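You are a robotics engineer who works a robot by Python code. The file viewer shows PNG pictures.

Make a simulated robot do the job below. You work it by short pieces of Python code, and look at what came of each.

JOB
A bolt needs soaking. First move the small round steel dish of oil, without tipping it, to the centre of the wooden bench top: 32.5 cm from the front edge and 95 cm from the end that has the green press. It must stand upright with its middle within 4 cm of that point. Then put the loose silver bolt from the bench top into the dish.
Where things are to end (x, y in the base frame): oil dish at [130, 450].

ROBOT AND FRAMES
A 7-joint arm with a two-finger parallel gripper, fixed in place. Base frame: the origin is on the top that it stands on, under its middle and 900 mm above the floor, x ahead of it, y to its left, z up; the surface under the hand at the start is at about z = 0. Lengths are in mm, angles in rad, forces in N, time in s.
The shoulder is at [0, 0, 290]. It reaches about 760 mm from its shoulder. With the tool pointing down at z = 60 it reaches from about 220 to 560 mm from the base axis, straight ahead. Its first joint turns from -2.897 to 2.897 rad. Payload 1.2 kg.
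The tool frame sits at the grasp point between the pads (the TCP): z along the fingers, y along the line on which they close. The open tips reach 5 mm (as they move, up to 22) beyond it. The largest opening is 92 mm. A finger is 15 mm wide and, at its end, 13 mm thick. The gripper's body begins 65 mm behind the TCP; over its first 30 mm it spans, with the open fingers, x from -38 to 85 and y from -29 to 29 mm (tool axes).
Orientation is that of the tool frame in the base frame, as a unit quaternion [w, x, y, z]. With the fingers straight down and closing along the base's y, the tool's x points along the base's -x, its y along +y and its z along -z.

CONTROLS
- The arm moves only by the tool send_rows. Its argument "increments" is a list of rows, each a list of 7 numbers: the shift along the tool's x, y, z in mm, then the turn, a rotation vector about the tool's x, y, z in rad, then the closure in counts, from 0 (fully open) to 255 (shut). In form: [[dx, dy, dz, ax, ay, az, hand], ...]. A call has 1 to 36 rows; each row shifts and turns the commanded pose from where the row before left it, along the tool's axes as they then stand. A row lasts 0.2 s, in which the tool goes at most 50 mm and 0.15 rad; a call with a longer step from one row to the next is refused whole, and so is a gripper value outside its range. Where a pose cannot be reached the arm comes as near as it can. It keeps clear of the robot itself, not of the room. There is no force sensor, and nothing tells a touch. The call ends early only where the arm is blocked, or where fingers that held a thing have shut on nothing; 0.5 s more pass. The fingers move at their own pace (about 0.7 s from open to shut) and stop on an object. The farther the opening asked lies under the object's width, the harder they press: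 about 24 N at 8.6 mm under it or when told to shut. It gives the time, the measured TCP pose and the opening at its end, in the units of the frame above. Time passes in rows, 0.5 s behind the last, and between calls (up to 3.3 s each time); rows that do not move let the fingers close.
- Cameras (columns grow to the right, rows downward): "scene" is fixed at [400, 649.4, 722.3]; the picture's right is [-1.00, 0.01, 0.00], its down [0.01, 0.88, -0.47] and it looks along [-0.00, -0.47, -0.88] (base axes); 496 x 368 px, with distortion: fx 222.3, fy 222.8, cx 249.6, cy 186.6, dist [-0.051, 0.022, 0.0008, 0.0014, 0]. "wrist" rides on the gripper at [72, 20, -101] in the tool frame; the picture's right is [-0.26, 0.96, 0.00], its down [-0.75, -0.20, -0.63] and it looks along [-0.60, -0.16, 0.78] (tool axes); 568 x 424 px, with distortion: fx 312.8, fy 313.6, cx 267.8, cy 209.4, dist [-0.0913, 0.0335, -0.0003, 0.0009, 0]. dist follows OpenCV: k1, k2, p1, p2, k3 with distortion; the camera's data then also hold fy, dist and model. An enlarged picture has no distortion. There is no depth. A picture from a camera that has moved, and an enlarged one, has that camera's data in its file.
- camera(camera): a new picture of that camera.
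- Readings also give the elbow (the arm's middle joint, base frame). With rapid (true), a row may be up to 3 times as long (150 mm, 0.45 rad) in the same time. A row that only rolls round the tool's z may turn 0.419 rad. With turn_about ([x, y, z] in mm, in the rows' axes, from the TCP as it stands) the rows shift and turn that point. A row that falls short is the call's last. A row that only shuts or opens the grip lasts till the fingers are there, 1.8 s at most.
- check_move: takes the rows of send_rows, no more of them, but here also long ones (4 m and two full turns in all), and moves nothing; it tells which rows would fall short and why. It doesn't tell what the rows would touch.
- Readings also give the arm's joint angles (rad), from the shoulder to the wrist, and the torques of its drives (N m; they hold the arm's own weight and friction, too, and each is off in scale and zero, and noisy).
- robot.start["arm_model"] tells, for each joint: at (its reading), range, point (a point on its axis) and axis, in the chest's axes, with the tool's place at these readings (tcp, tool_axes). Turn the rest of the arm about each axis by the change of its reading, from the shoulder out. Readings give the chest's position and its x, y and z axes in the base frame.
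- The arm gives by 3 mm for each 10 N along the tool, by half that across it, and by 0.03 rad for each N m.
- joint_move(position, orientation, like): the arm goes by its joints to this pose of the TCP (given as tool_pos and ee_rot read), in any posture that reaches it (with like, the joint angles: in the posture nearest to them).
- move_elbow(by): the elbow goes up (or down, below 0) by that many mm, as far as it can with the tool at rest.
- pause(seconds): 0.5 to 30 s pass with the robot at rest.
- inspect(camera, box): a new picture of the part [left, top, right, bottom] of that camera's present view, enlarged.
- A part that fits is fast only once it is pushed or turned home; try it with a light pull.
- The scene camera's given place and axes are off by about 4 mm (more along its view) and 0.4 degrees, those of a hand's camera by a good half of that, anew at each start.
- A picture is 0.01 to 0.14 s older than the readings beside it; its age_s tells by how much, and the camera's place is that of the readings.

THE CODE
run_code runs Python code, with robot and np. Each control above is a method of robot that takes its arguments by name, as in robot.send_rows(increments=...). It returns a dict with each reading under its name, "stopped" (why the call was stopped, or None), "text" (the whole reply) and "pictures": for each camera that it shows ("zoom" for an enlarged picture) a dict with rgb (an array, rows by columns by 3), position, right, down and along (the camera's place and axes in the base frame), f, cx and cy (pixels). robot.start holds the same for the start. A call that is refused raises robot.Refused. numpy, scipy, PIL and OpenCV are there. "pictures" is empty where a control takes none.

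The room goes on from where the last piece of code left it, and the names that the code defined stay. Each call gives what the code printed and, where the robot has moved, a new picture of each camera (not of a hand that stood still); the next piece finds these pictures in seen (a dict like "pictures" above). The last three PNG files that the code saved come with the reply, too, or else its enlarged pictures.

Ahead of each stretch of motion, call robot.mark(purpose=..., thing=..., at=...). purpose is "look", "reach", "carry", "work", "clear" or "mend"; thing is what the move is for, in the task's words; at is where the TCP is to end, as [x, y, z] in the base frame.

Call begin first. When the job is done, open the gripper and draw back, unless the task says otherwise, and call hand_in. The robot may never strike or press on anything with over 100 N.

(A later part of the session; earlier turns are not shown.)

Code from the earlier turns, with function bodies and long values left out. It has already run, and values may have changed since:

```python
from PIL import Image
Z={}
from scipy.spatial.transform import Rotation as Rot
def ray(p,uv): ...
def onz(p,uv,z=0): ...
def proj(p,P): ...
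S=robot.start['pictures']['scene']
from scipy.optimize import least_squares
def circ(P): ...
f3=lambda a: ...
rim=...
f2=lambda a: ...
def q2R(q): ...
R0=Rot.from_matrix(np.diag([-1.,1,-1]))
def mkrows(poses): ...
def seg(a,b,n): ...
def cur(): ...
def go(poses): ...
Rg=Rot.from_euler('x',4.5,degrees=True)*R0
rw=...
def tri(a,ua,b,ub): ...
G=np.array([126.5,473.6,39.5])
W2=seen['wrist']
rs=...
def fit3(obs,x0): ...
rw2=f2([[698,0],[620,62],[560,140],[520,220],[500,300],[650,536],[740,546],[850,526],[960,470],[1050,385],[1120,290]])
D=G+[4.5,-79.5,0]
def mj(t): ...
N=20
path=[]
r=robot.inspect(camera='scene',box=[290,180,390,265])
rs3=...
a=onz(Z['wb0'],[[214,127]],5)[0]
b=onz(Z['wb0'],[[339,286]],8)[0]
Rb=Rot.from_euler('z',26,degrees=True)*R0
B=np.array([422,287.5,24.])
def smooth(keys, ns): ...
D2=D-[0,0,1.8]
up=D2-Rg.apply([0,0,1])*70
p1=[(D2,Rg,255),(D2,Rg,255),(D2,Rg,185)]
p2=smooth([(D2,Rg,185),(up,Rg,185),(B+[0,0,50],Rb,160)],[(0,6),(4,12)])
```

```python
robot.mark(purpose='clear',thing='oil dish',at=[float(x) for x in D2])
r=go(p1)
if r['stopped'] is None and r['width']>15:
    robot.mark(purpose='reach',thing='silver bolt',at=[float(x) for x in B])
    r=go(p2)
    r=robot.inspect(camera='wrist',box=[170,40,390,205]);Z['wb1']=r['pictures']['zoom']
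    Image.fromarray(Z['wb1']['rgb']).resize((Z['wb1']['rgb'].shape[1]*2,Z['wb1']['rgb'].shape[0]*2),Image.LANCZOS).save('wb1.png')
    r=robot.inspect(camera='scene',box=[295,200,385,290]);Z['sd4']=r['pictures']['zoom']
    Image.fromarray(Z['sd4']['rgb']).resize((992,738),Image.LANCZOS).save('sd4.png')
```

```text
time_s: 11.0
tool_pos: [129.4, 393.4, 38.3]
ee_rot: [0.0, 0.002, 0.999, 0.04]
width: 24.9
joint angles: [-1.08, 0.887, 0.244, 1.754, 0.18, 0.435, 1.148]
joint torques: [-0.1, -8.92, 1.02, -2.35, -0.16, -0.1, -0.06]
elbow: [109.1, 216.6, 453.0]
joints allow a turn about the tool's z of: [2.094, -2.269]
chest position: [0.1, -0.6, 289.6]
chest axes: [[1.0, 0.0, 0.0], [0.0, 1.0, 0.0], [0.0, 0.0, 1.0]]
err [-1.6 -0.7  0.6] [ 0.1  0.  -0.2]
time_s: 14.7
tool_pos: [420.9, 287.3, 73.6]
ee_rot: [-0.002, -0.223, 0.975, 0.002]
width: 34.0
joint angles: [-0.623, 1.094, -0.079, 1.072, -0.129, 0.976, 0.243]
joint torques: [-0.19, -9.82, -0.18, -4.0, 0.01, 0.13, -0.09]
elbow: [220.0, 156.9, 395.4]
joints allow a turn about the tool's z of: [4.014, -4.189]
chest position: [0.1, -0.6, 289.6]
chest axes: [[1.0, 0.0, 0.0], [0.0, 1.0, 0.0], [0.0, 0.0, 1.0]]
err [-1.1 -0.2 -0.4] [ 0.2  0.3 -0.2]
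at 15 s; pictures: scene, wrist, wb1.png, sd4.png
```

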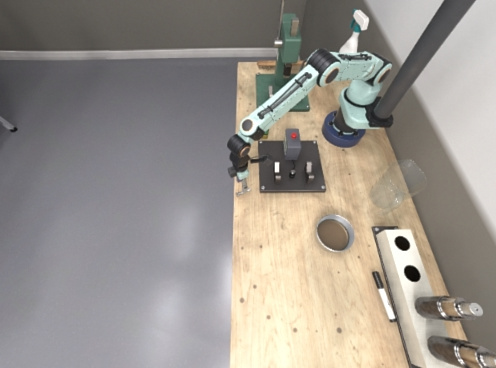

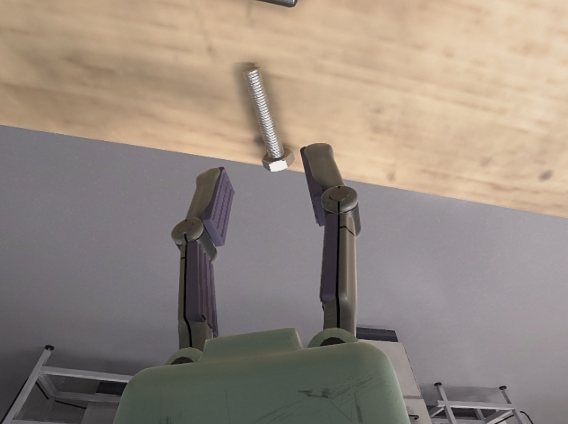

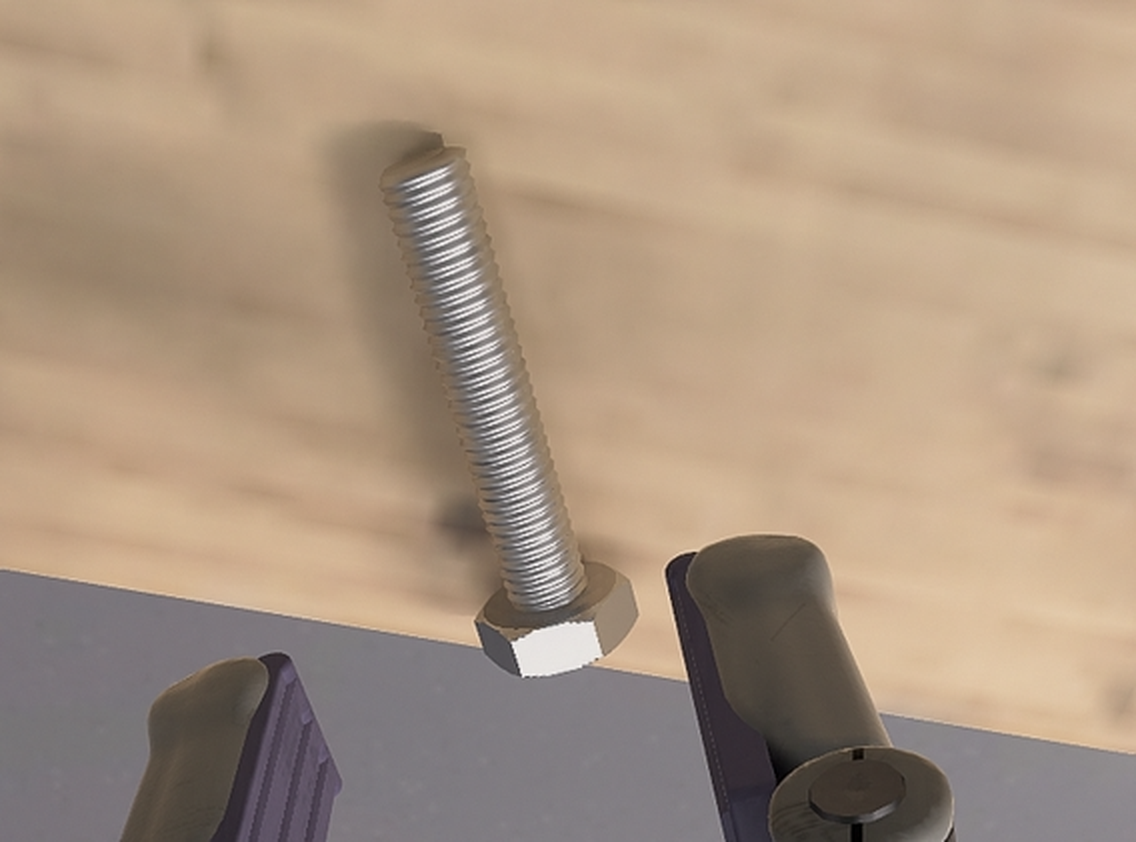

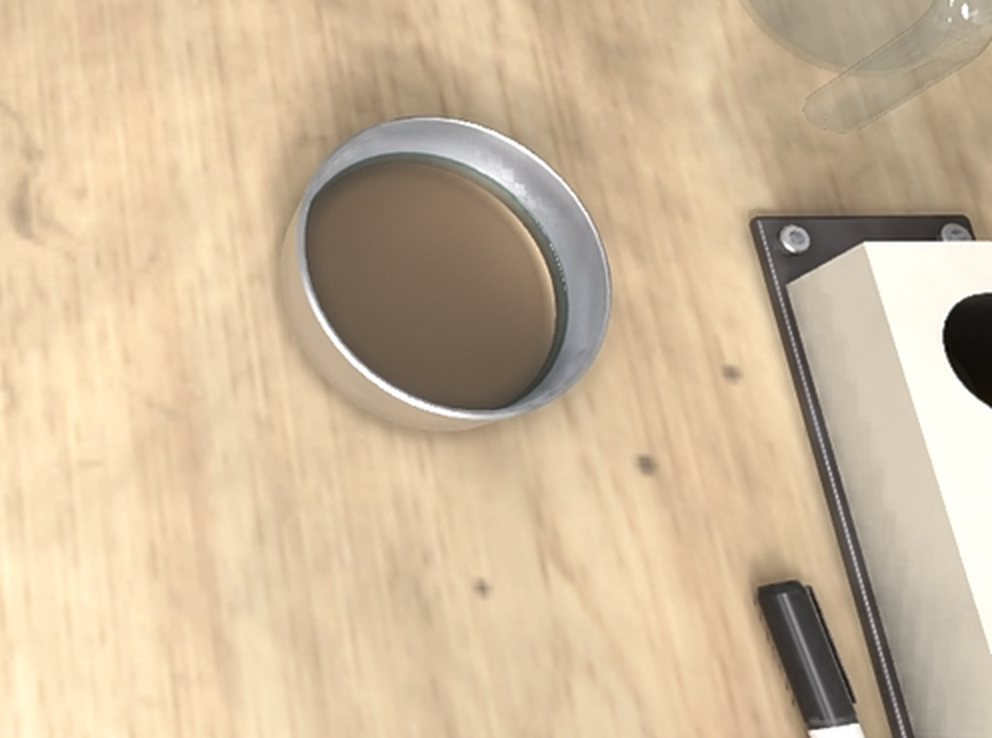

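```python
Rm=q2R([-0.002,-0.223,0.975,0.002]);pm=np.array([420.9,287.3,73.6])
a=onz(Z['wb1'],f2([[423,165]]),4.5)[0];b=onz(Z['wb1'],f2([[557,622]]),6.5)[0]
print(a,b,Rm.inv().apply(a-pm),Rm.inv().apply(b-pm))
print(tri(Z['wb1'],f2([[423,165]]),Z['bolt'],[[253,161]]))
print('dia',np.linalg.norm(np.diff(onz(Z['wb1'],f2([[445,395],[527,372]]),5),axis=0)))
o=Rm.inv().apply(Z['wb1']['position']-pm)
for uv in ([666,562],[290,657]):
    d=Rm.inv().apply(ray(Z['wb1'],f2([uv]))[0]);print(o+d*(7.5-o[0])/d[0])
rs4=f2([[298,240],[310,180],[360,133],[430,116],[510,138],[575,195],[611,285],[595,355],[545,403],[475,419],[400,398],[335,345]])
print(circ(onz(Z['sd4'],rs4,42.5)))
```

```text
[393.6 274.1   4.5] [442.8 298.7   6.5] [30.1 -0.3 69.2] [-24.8   0.4  67. ]
(array([393.2, 274.1,   5.9]), array([392.2, 274.6,   5.7]))
dia 9.665699678627306
[ 7.5 16.5 15.1]
[  7.5 -16.8  14.2]
[128.4 449.6  59.9   0.3]
at 15 s; pictures: none, as the robot has not moved
```

```python
B=np.array([424,288.8,23.0])
robot.mark(purpose='reach',thing='silver bolt',at=[float(x) for x in B])
r=go(seg(cur(),(B,Rb,180),6)+[(B,Rb,180),(B,Rb,255)])
r=robot.inspect(camera='wrist',box=[160,70,380,235]);Z['wb2']=r['pictures']['zoom']
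Image.fromarray(Z['wb2']['rgb']).resize((1136,842),Image.LANCZOS).save('wb2.png')
r=robot.inspect(camera='scene',box=[215,160,285,215])
Image.fromarray(r['pictures']['zoom']['rgb']).resize((992,738),Image.LANCZOS).save('sb2.png')
```

```text
time_s: 17.1
tool_pos: [424.5, 288.3, 21.9]
ee_rot: [-0.003, -0.223, 0.975, 0.001]
width: 9.6
joint angles: [-0.621, 1.223, -0.075, 1.012, -0.119, 0.909, 0.237]
joint torques: [-0.34, -10.29, -0.18, -3.48, 0.01, 0.05, -0.08]
elbow: [228.6, 160.2, 360.7]
joints allow a turn about the tool's z of: [4.189, -4.538]
chest position: [0.1, -0.6, 289.6]
chest axes: [[1.0, 0.0, 0.0], [0.0, 1.0, 0.0], [0.0, 0.0, 1.0]]
err [ 0.5 -0.5 -1.1] [ 0.   0.4 -0.2]
at 17 s; pictures: scene, wrist, wb2.png, sb2.png
```

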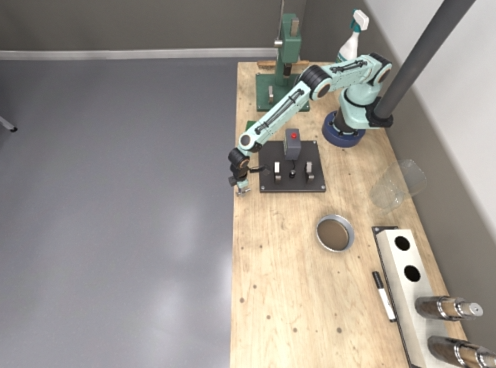

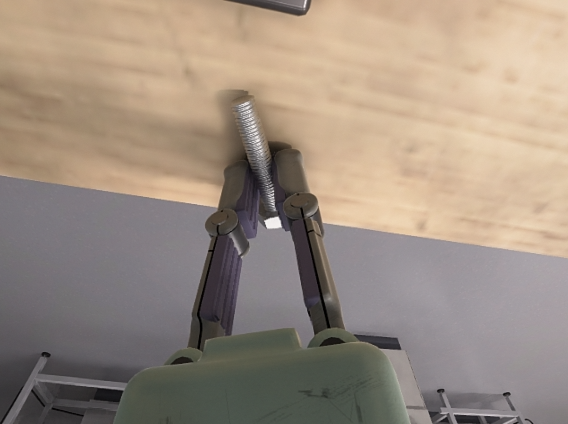

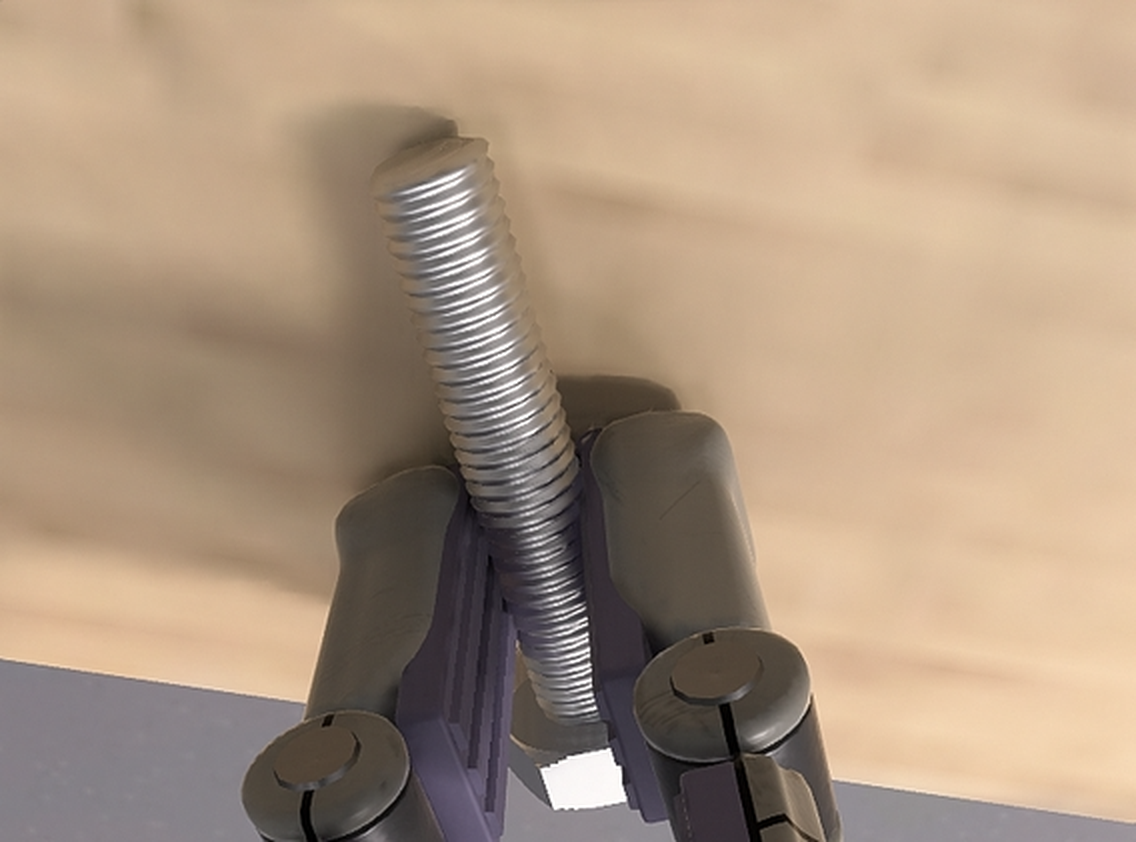

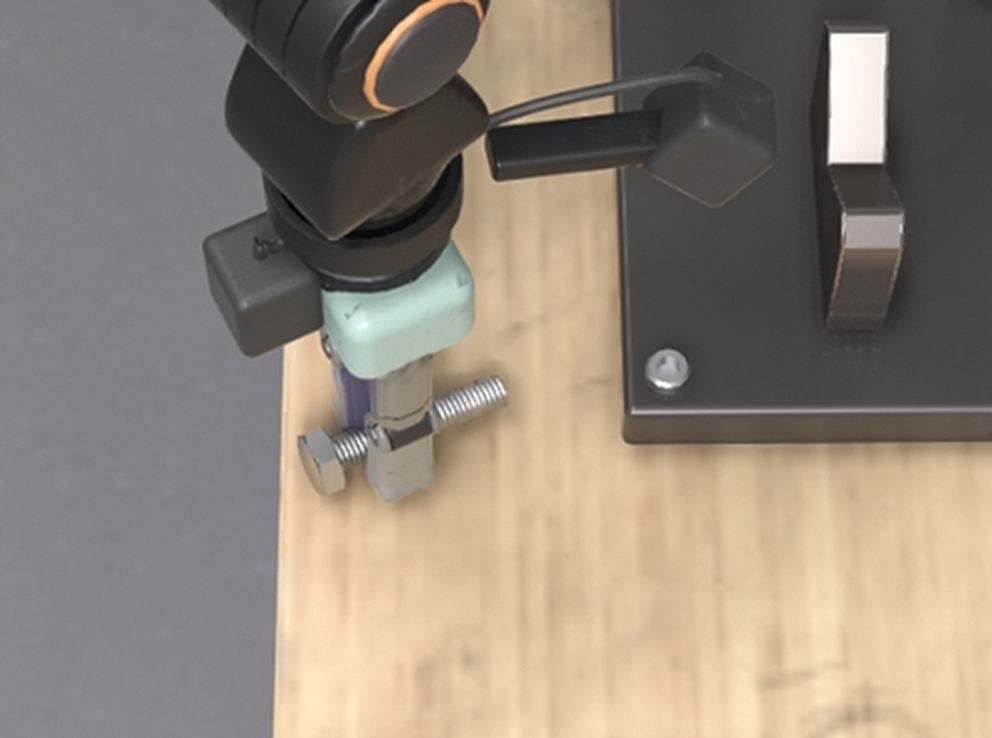

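```python
E=np.array([134,452,35.])
path=smooth([cur(),(B+[0,0,77],Rb,255),(np.array([E[0],E[1],100.]),Rb,255),(E,Rb,255)],[(0,6),(3,13),(14,8)])
c=robot.check_move(increments=mkrows(path));print(c['text'])
robot.mark(purpose='carry',thing='silver bolt',at=[float(x) for x in E])
r=go(path)
r=robot.inspect(camera='scene',box=[295,190,385,270])
Image.fromarray(r['pictures']['zoom']['rgb']).resize((992,738),Image.LANCZOS).save('sd5.png')
```

```text
every row is in reach
time_s: 22.0
tool_pos: [131.4, 451.9, 34.4]
ee_rot: [-0.003, -0.223, 0.975, 0.001]
width: 0.0
joint angles: [-1.215, 1.052, 0.138, 1.347, 0.157, 0.742, 0.726]
joint torques: [-0.48, -9.39, 0.5, -3.47, -0.05, -0.02, -0.05]
elbow: [87.2, 250.4, 409.6]
joints allow a turn about the tool's z of: [2.967, -0.873]
chest position: [0.1, -0.6, 289.6]
chest axes: [[1.0, 0.0, 0.0], [0.0, 1.0, 0.0], [0.0, 0.0, 1.0]]
err [-2.6 -0.1 -0.6] [ 0.   0.4 -0.2]
at 22 s; pictures: scene, wrist, sd5.png
```

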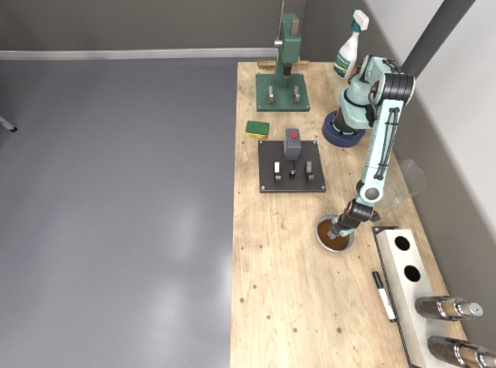

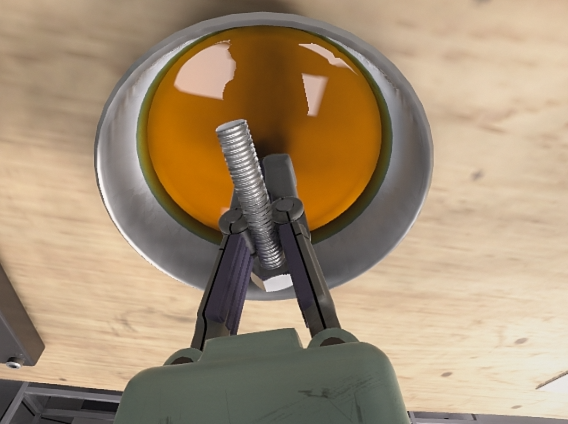

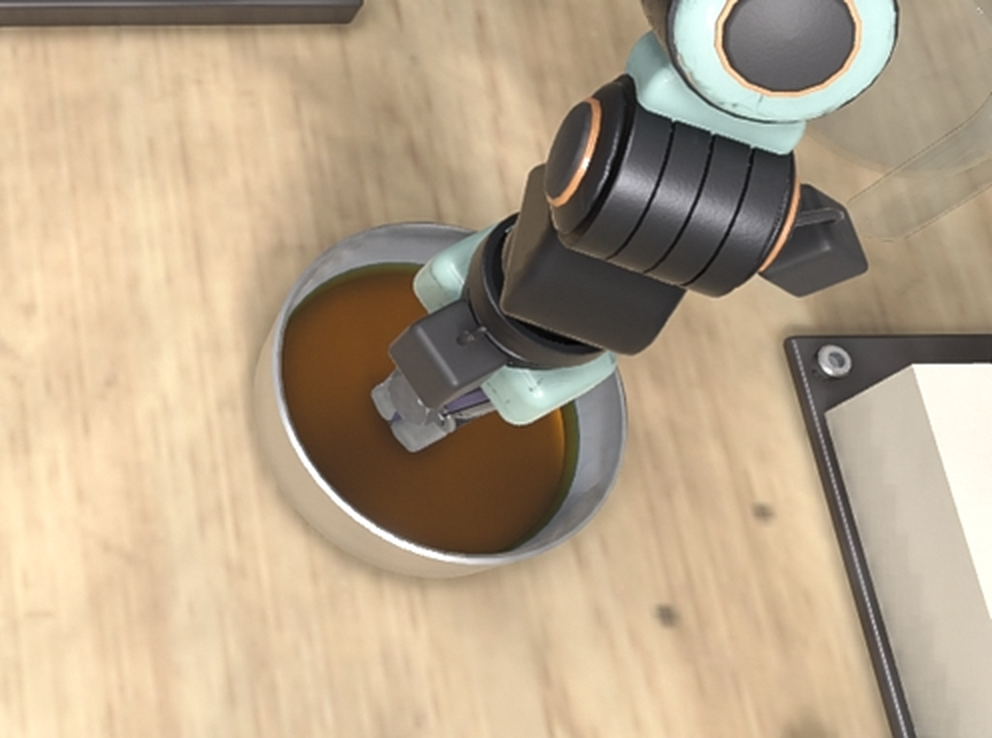

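```python
r=robot.inspect(camera='wrist',box=[130,100,400,305]);Z['wb3']=r['pictures']['zoom']
Image.fromarray(Z['wb3']['rgb']).resize((1136,842),Image.LANCZOS).save('wb3.png')
r=robot.inspect(camera='scene',box=[315,212,365,252]);Z['sb3']=r['pictures']['zoom']
Image.fromarray(r['pictures']['zoom']['rgb']).resize((992,738),Image.LANCZOS).save('sb3.png')
print(r['text'])
```

```text
9.07 times; it has an f, cx and cy of its own
at 22 s; pictures: wb3.png, sb3.png
```

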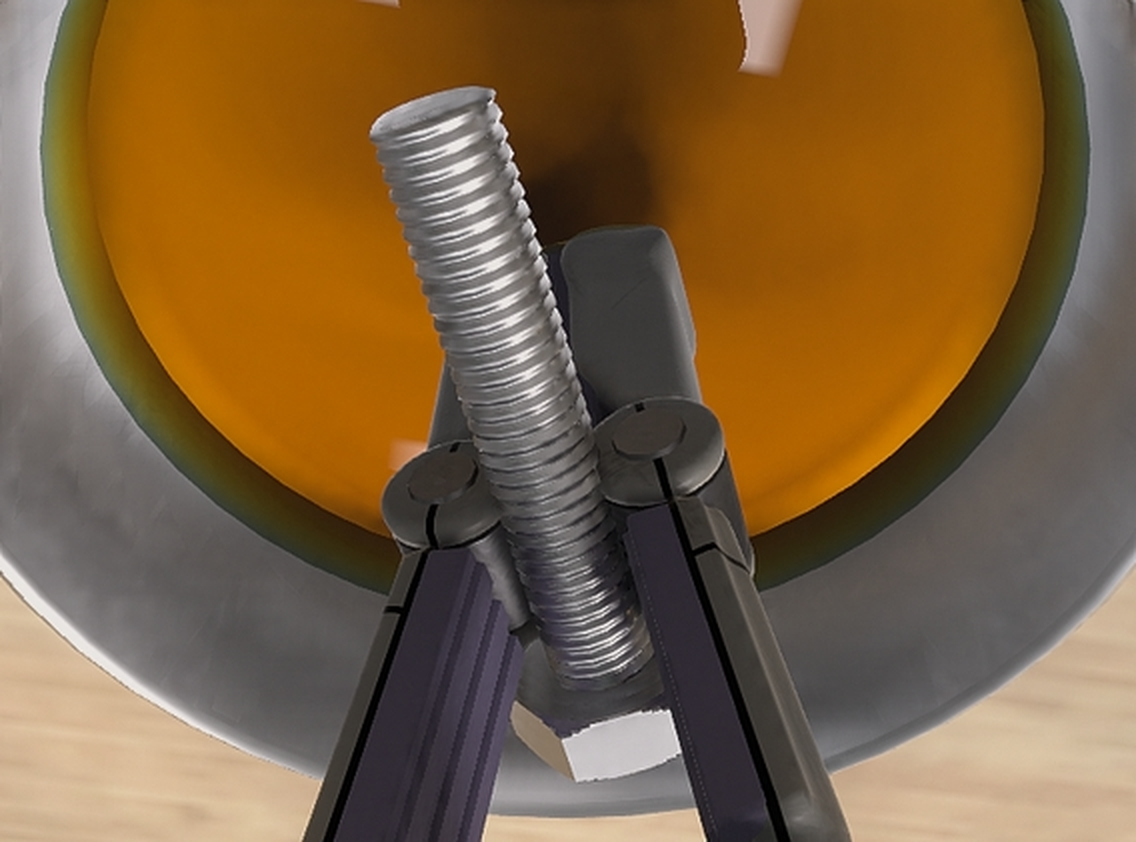

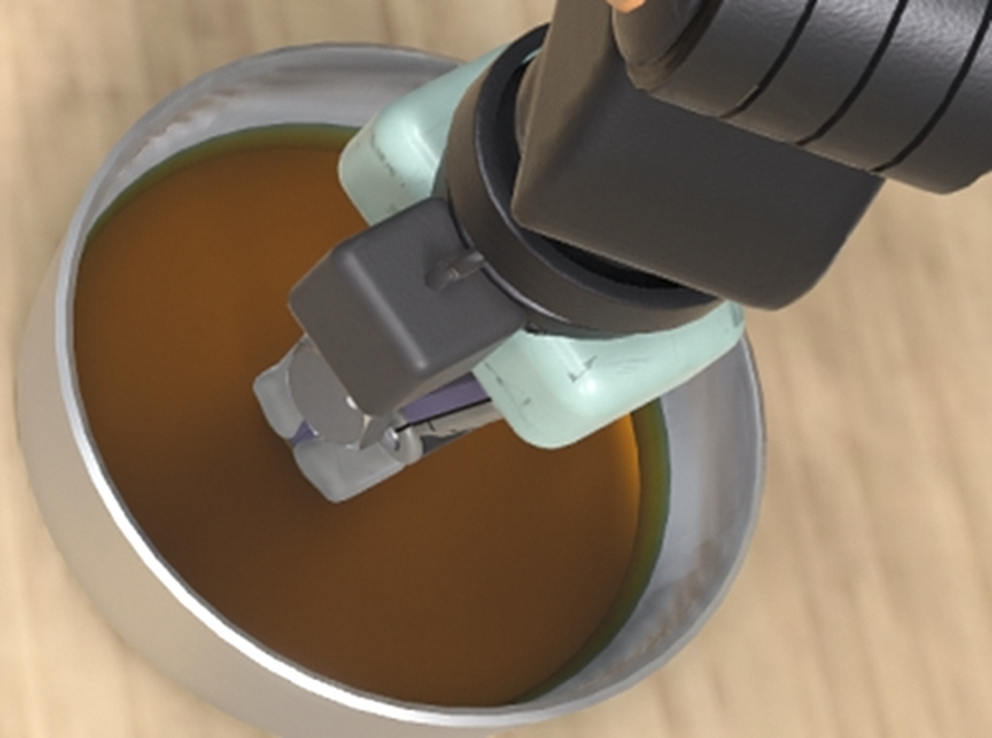

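```python
Rm=q2R([-0.003,-0.223,0.975,0.001]);pm=np.array([131.4,451.9,34.4])
p=Z['wb3'];o=Rm.inv().apply(p['position']-pm);print(o)
for uv in ([433,113],[600,700]):
    d=Rm.inv().apply(ray(p,f2([uv]))[0]);print('y0',o+d*(0-o[1])/d[1])
w=np.linalg.norm(np.diff(f2([[370,135],[496,92]]),axis=0));depth=9.7*p['f']/w
print('by size',o+Rm.inv().apply(ray(p,f2([[433,113]]))[0])*depth)
print('head',tri(p,f2([[605,722]]),Z['sb3'],f2([[328,392]])))
print('fingertip',tri(p,f2([[665,228]]),Z['sb3'],f2([[400,468]])))
W3=seen['wrist']
print('rim',circ(onz(W3,[[95,160],[110,85],[170,33],[260,12],[350,35],[410,85],[434,160],[410,230],[350,280],[180,280],[120,235]],42.5)))
```

```text
[  68.9   17.5 -100.2]
y0 [ 39.8   0.  -26. ]
y0 [ -1.    0.  -39.8]
by size [ 34.9  -2.9 -13.5]
head (array([150.4, 456.5,  61.3]), array([149.6, 458.5,  60.9]))
fingertip (array([123.4, 458.2,  17. ]), array([122.8, 459.6,  16.8]))
rim [130.9 448.7  61.    0.5]
at 22 s; pictures: none, as the robot has not moved
```

```python
E2=np.array([135,452,27.])
robot.mark(purpose='carry',thing='silver bolt',at=[float(x) for x in E2])
r=go(seg(cur(),(E2,Rb,255),3)+[(E2,Rb,255),(E2,Rb,255),(E2,Rb,218),(E2,Rb,218)])
r=robot.inspect(camera='wrist',box=[130,60,400,265]);Z['wb4']=r['pictures']['zoom']
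Image.fromarray(Z['wb4']['rgb']).resize((1136,842),Image.LANCZOS).save('wb4.png')
```

```text
time_s: 23.8
tool_pos: [135.0, 451.6, 27.5]
ee_rot: [-0.003, -0.223, 0.975, 0.001]
width: 12.9
joint angles: [-1.213, 1.073, 0.136, 1.339, 0.155, 0.73, 0.724]
joint torques: [-0.39, -9.64, 0.42, -3.14, -0.02, 0.05, -0.08]
elbow: [90.3, 253.0, 401.6]
joints allow a turn about the tool's z of: [2.967, -0.873]
chest position: [0.1, -0.6, 289.6]
chest axes: [[1.0, 0.0, 0.0], [0.0, 1.0, 0.0], [0.0, 0.0, 1.0]]
err [ 0.  -0.4  0.5] [ 0.   0.4 -0.2]
at 24 s; pictures: scene, wrist, wb4.png
```

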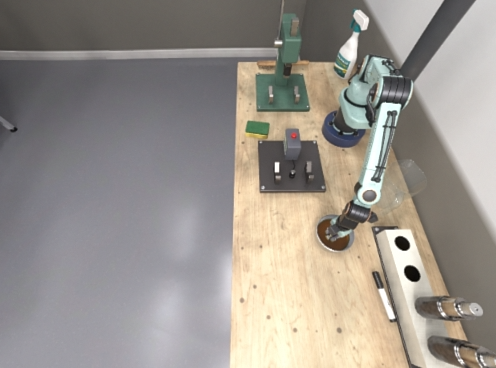

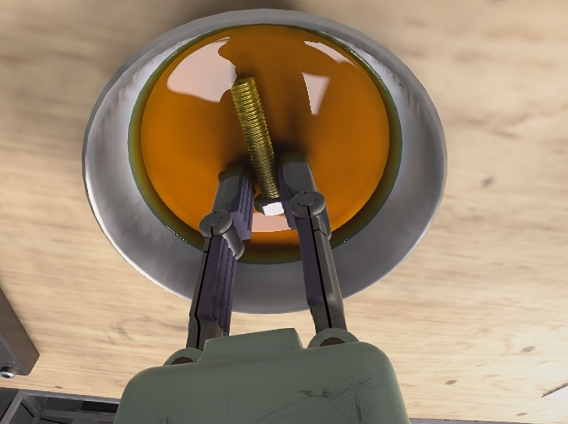

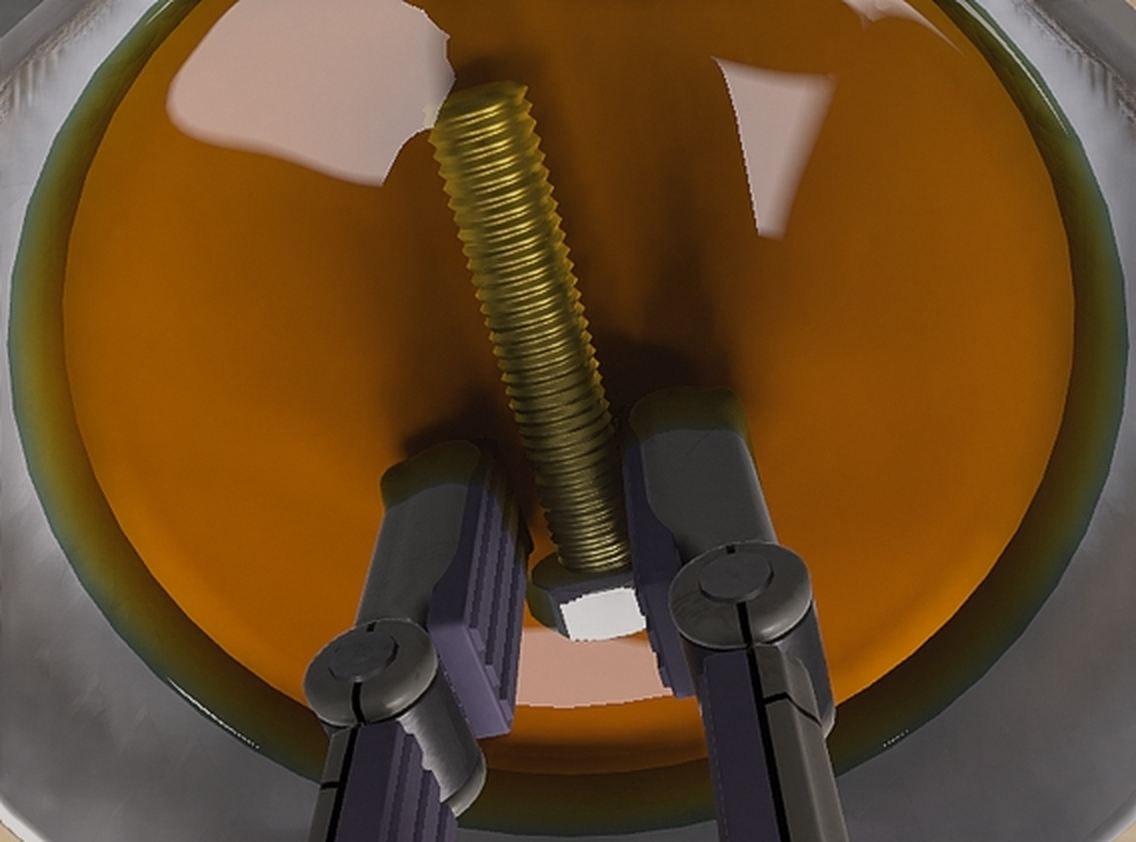

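```python
F=E2+[0,0,140]
robot.mark(purpose='clear',thing='silver bolt',at=[float(x) for x in F])
path=seg((E2,Rb,185),(F,Rb,185),9)
gs=[185,185,185,185,150,100,50,0,0]
r=go([(E2,Rb,185)]+[(p,R,g) for (p,R,_),g in zip(path,gs)])
r=robot.inspect(camera='scene',box=[295,200,385,290]);Z['sd6']=r['pictures']['zoom']
Image.fromarray(Z['sd6']['rgb']).resize((992,738),Image.LANCZOS).save('sd6.png')
s=robot.camera(camera='scene')['pictures']['scene']['rgb']
Image.fromarray(np.hstack([S['rgb'][:,220:],s[:,220:]])).resize((1380,920),Image.LANCZOS).save('cmp.png')
```

```text
time_s: 26.5
tool_pos: [133.9, 450.7, 166.6]
ee_rot: [-0.002, -0.224, 0.975, 0.002]
width: 91.9
joint angles: [-1.211, 0.778, 0.148, 1.337, 0.188, 1.021, 0.702]
joint torques: [-0.49, -9.45, 0.36, -3.96, 0.04, 0.14, -0.09]
elbow: [75.4, 212.4, 476.5]
joints allow a turn about the tool's z of: [2.967, -1.047]
chest position: [0.1, -0.6, 289.6]
chest axes: [[1.0, 0.0, 0.0], [0.0, 1.0, 0.0], [0.0, 0.0, 1.0]]
err [-1.1 -1.3 -0.4] [ 0.2  0.3 -0.1]
at 27 s; pictures: scene, wrist, sd6.png, cmp.png
```

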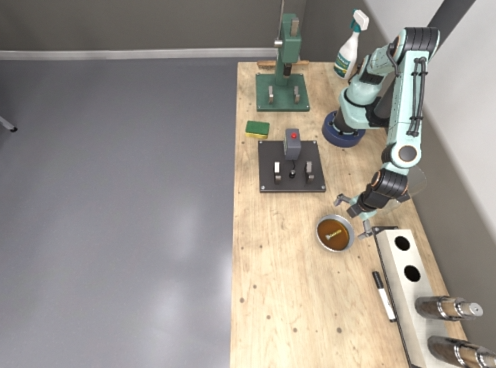

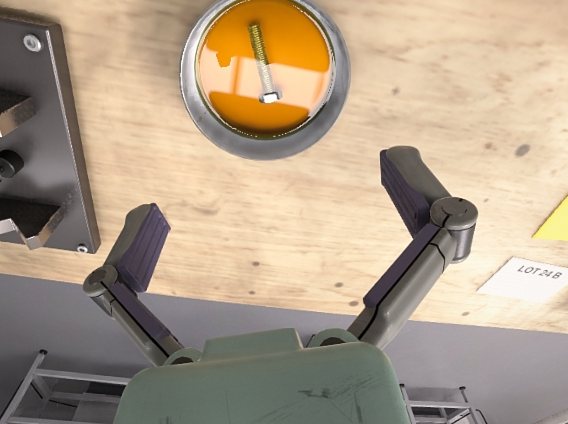

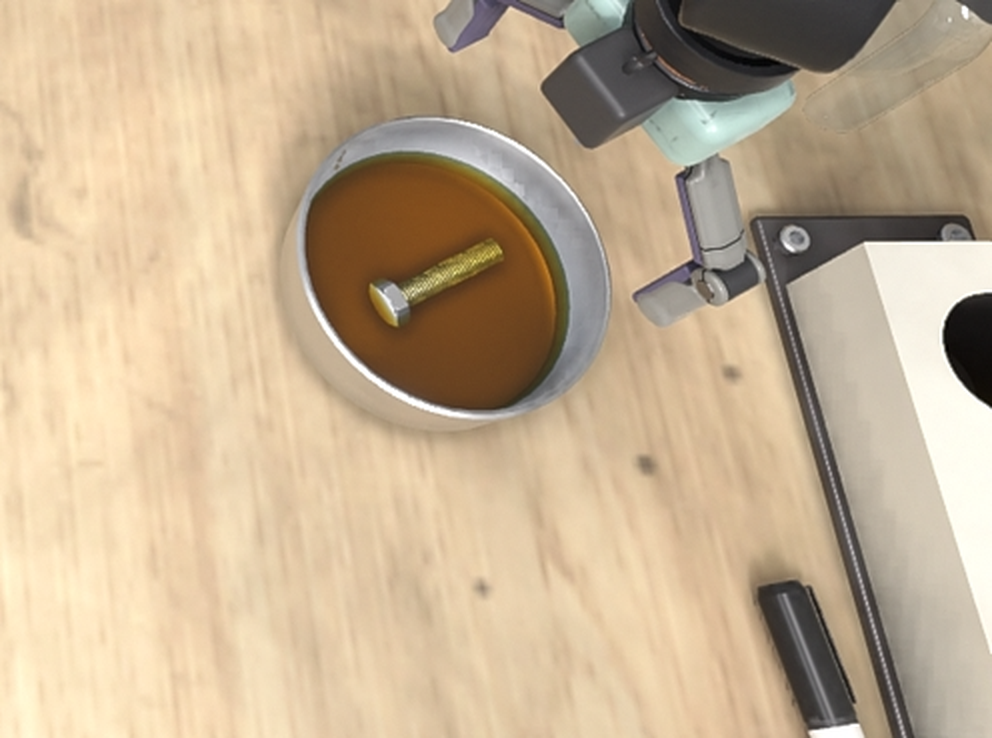

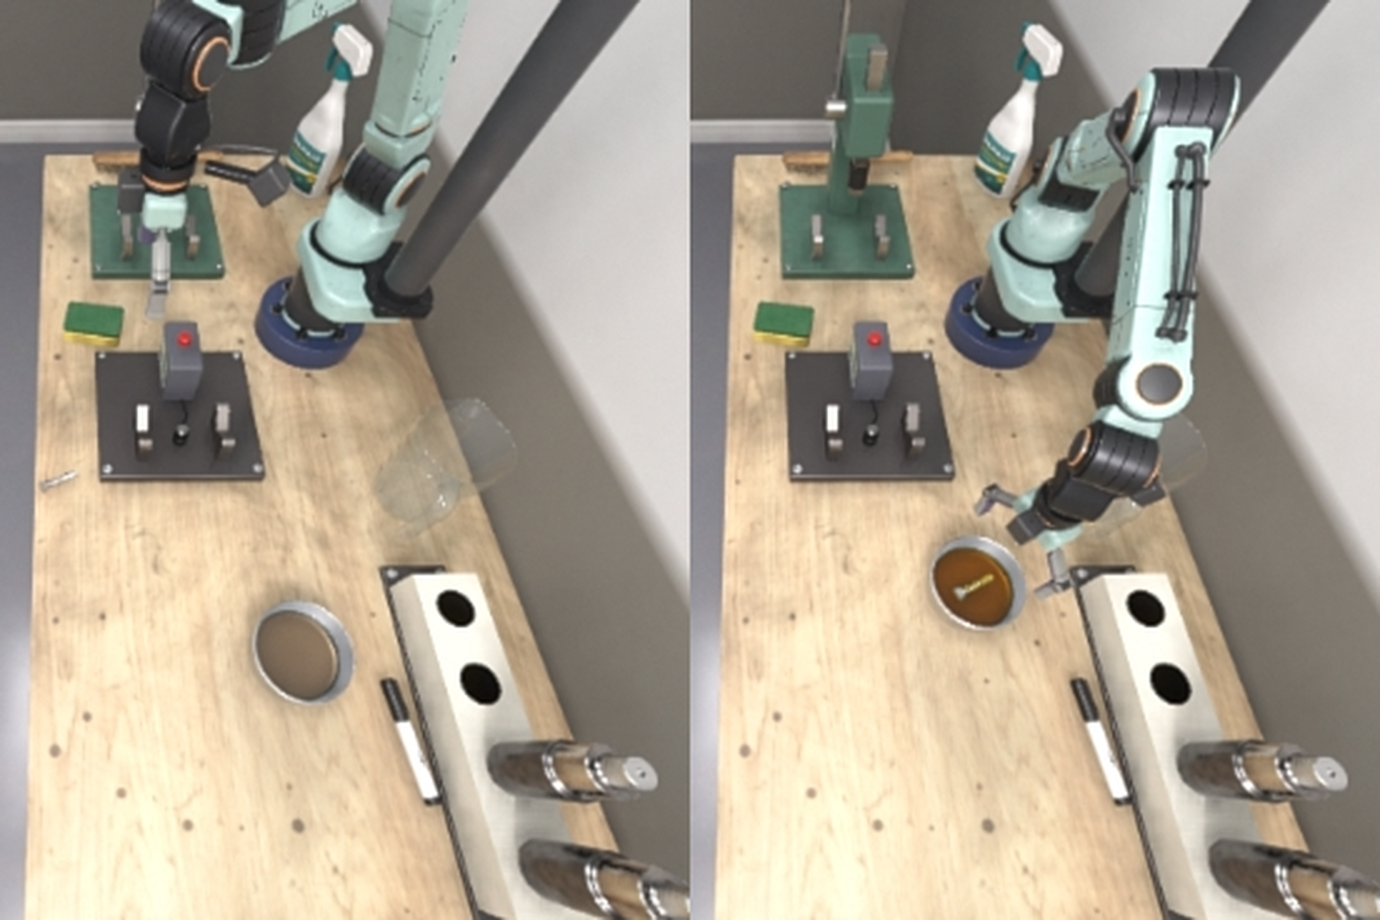

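Request:
hand_in()

```text
Handed in.
```

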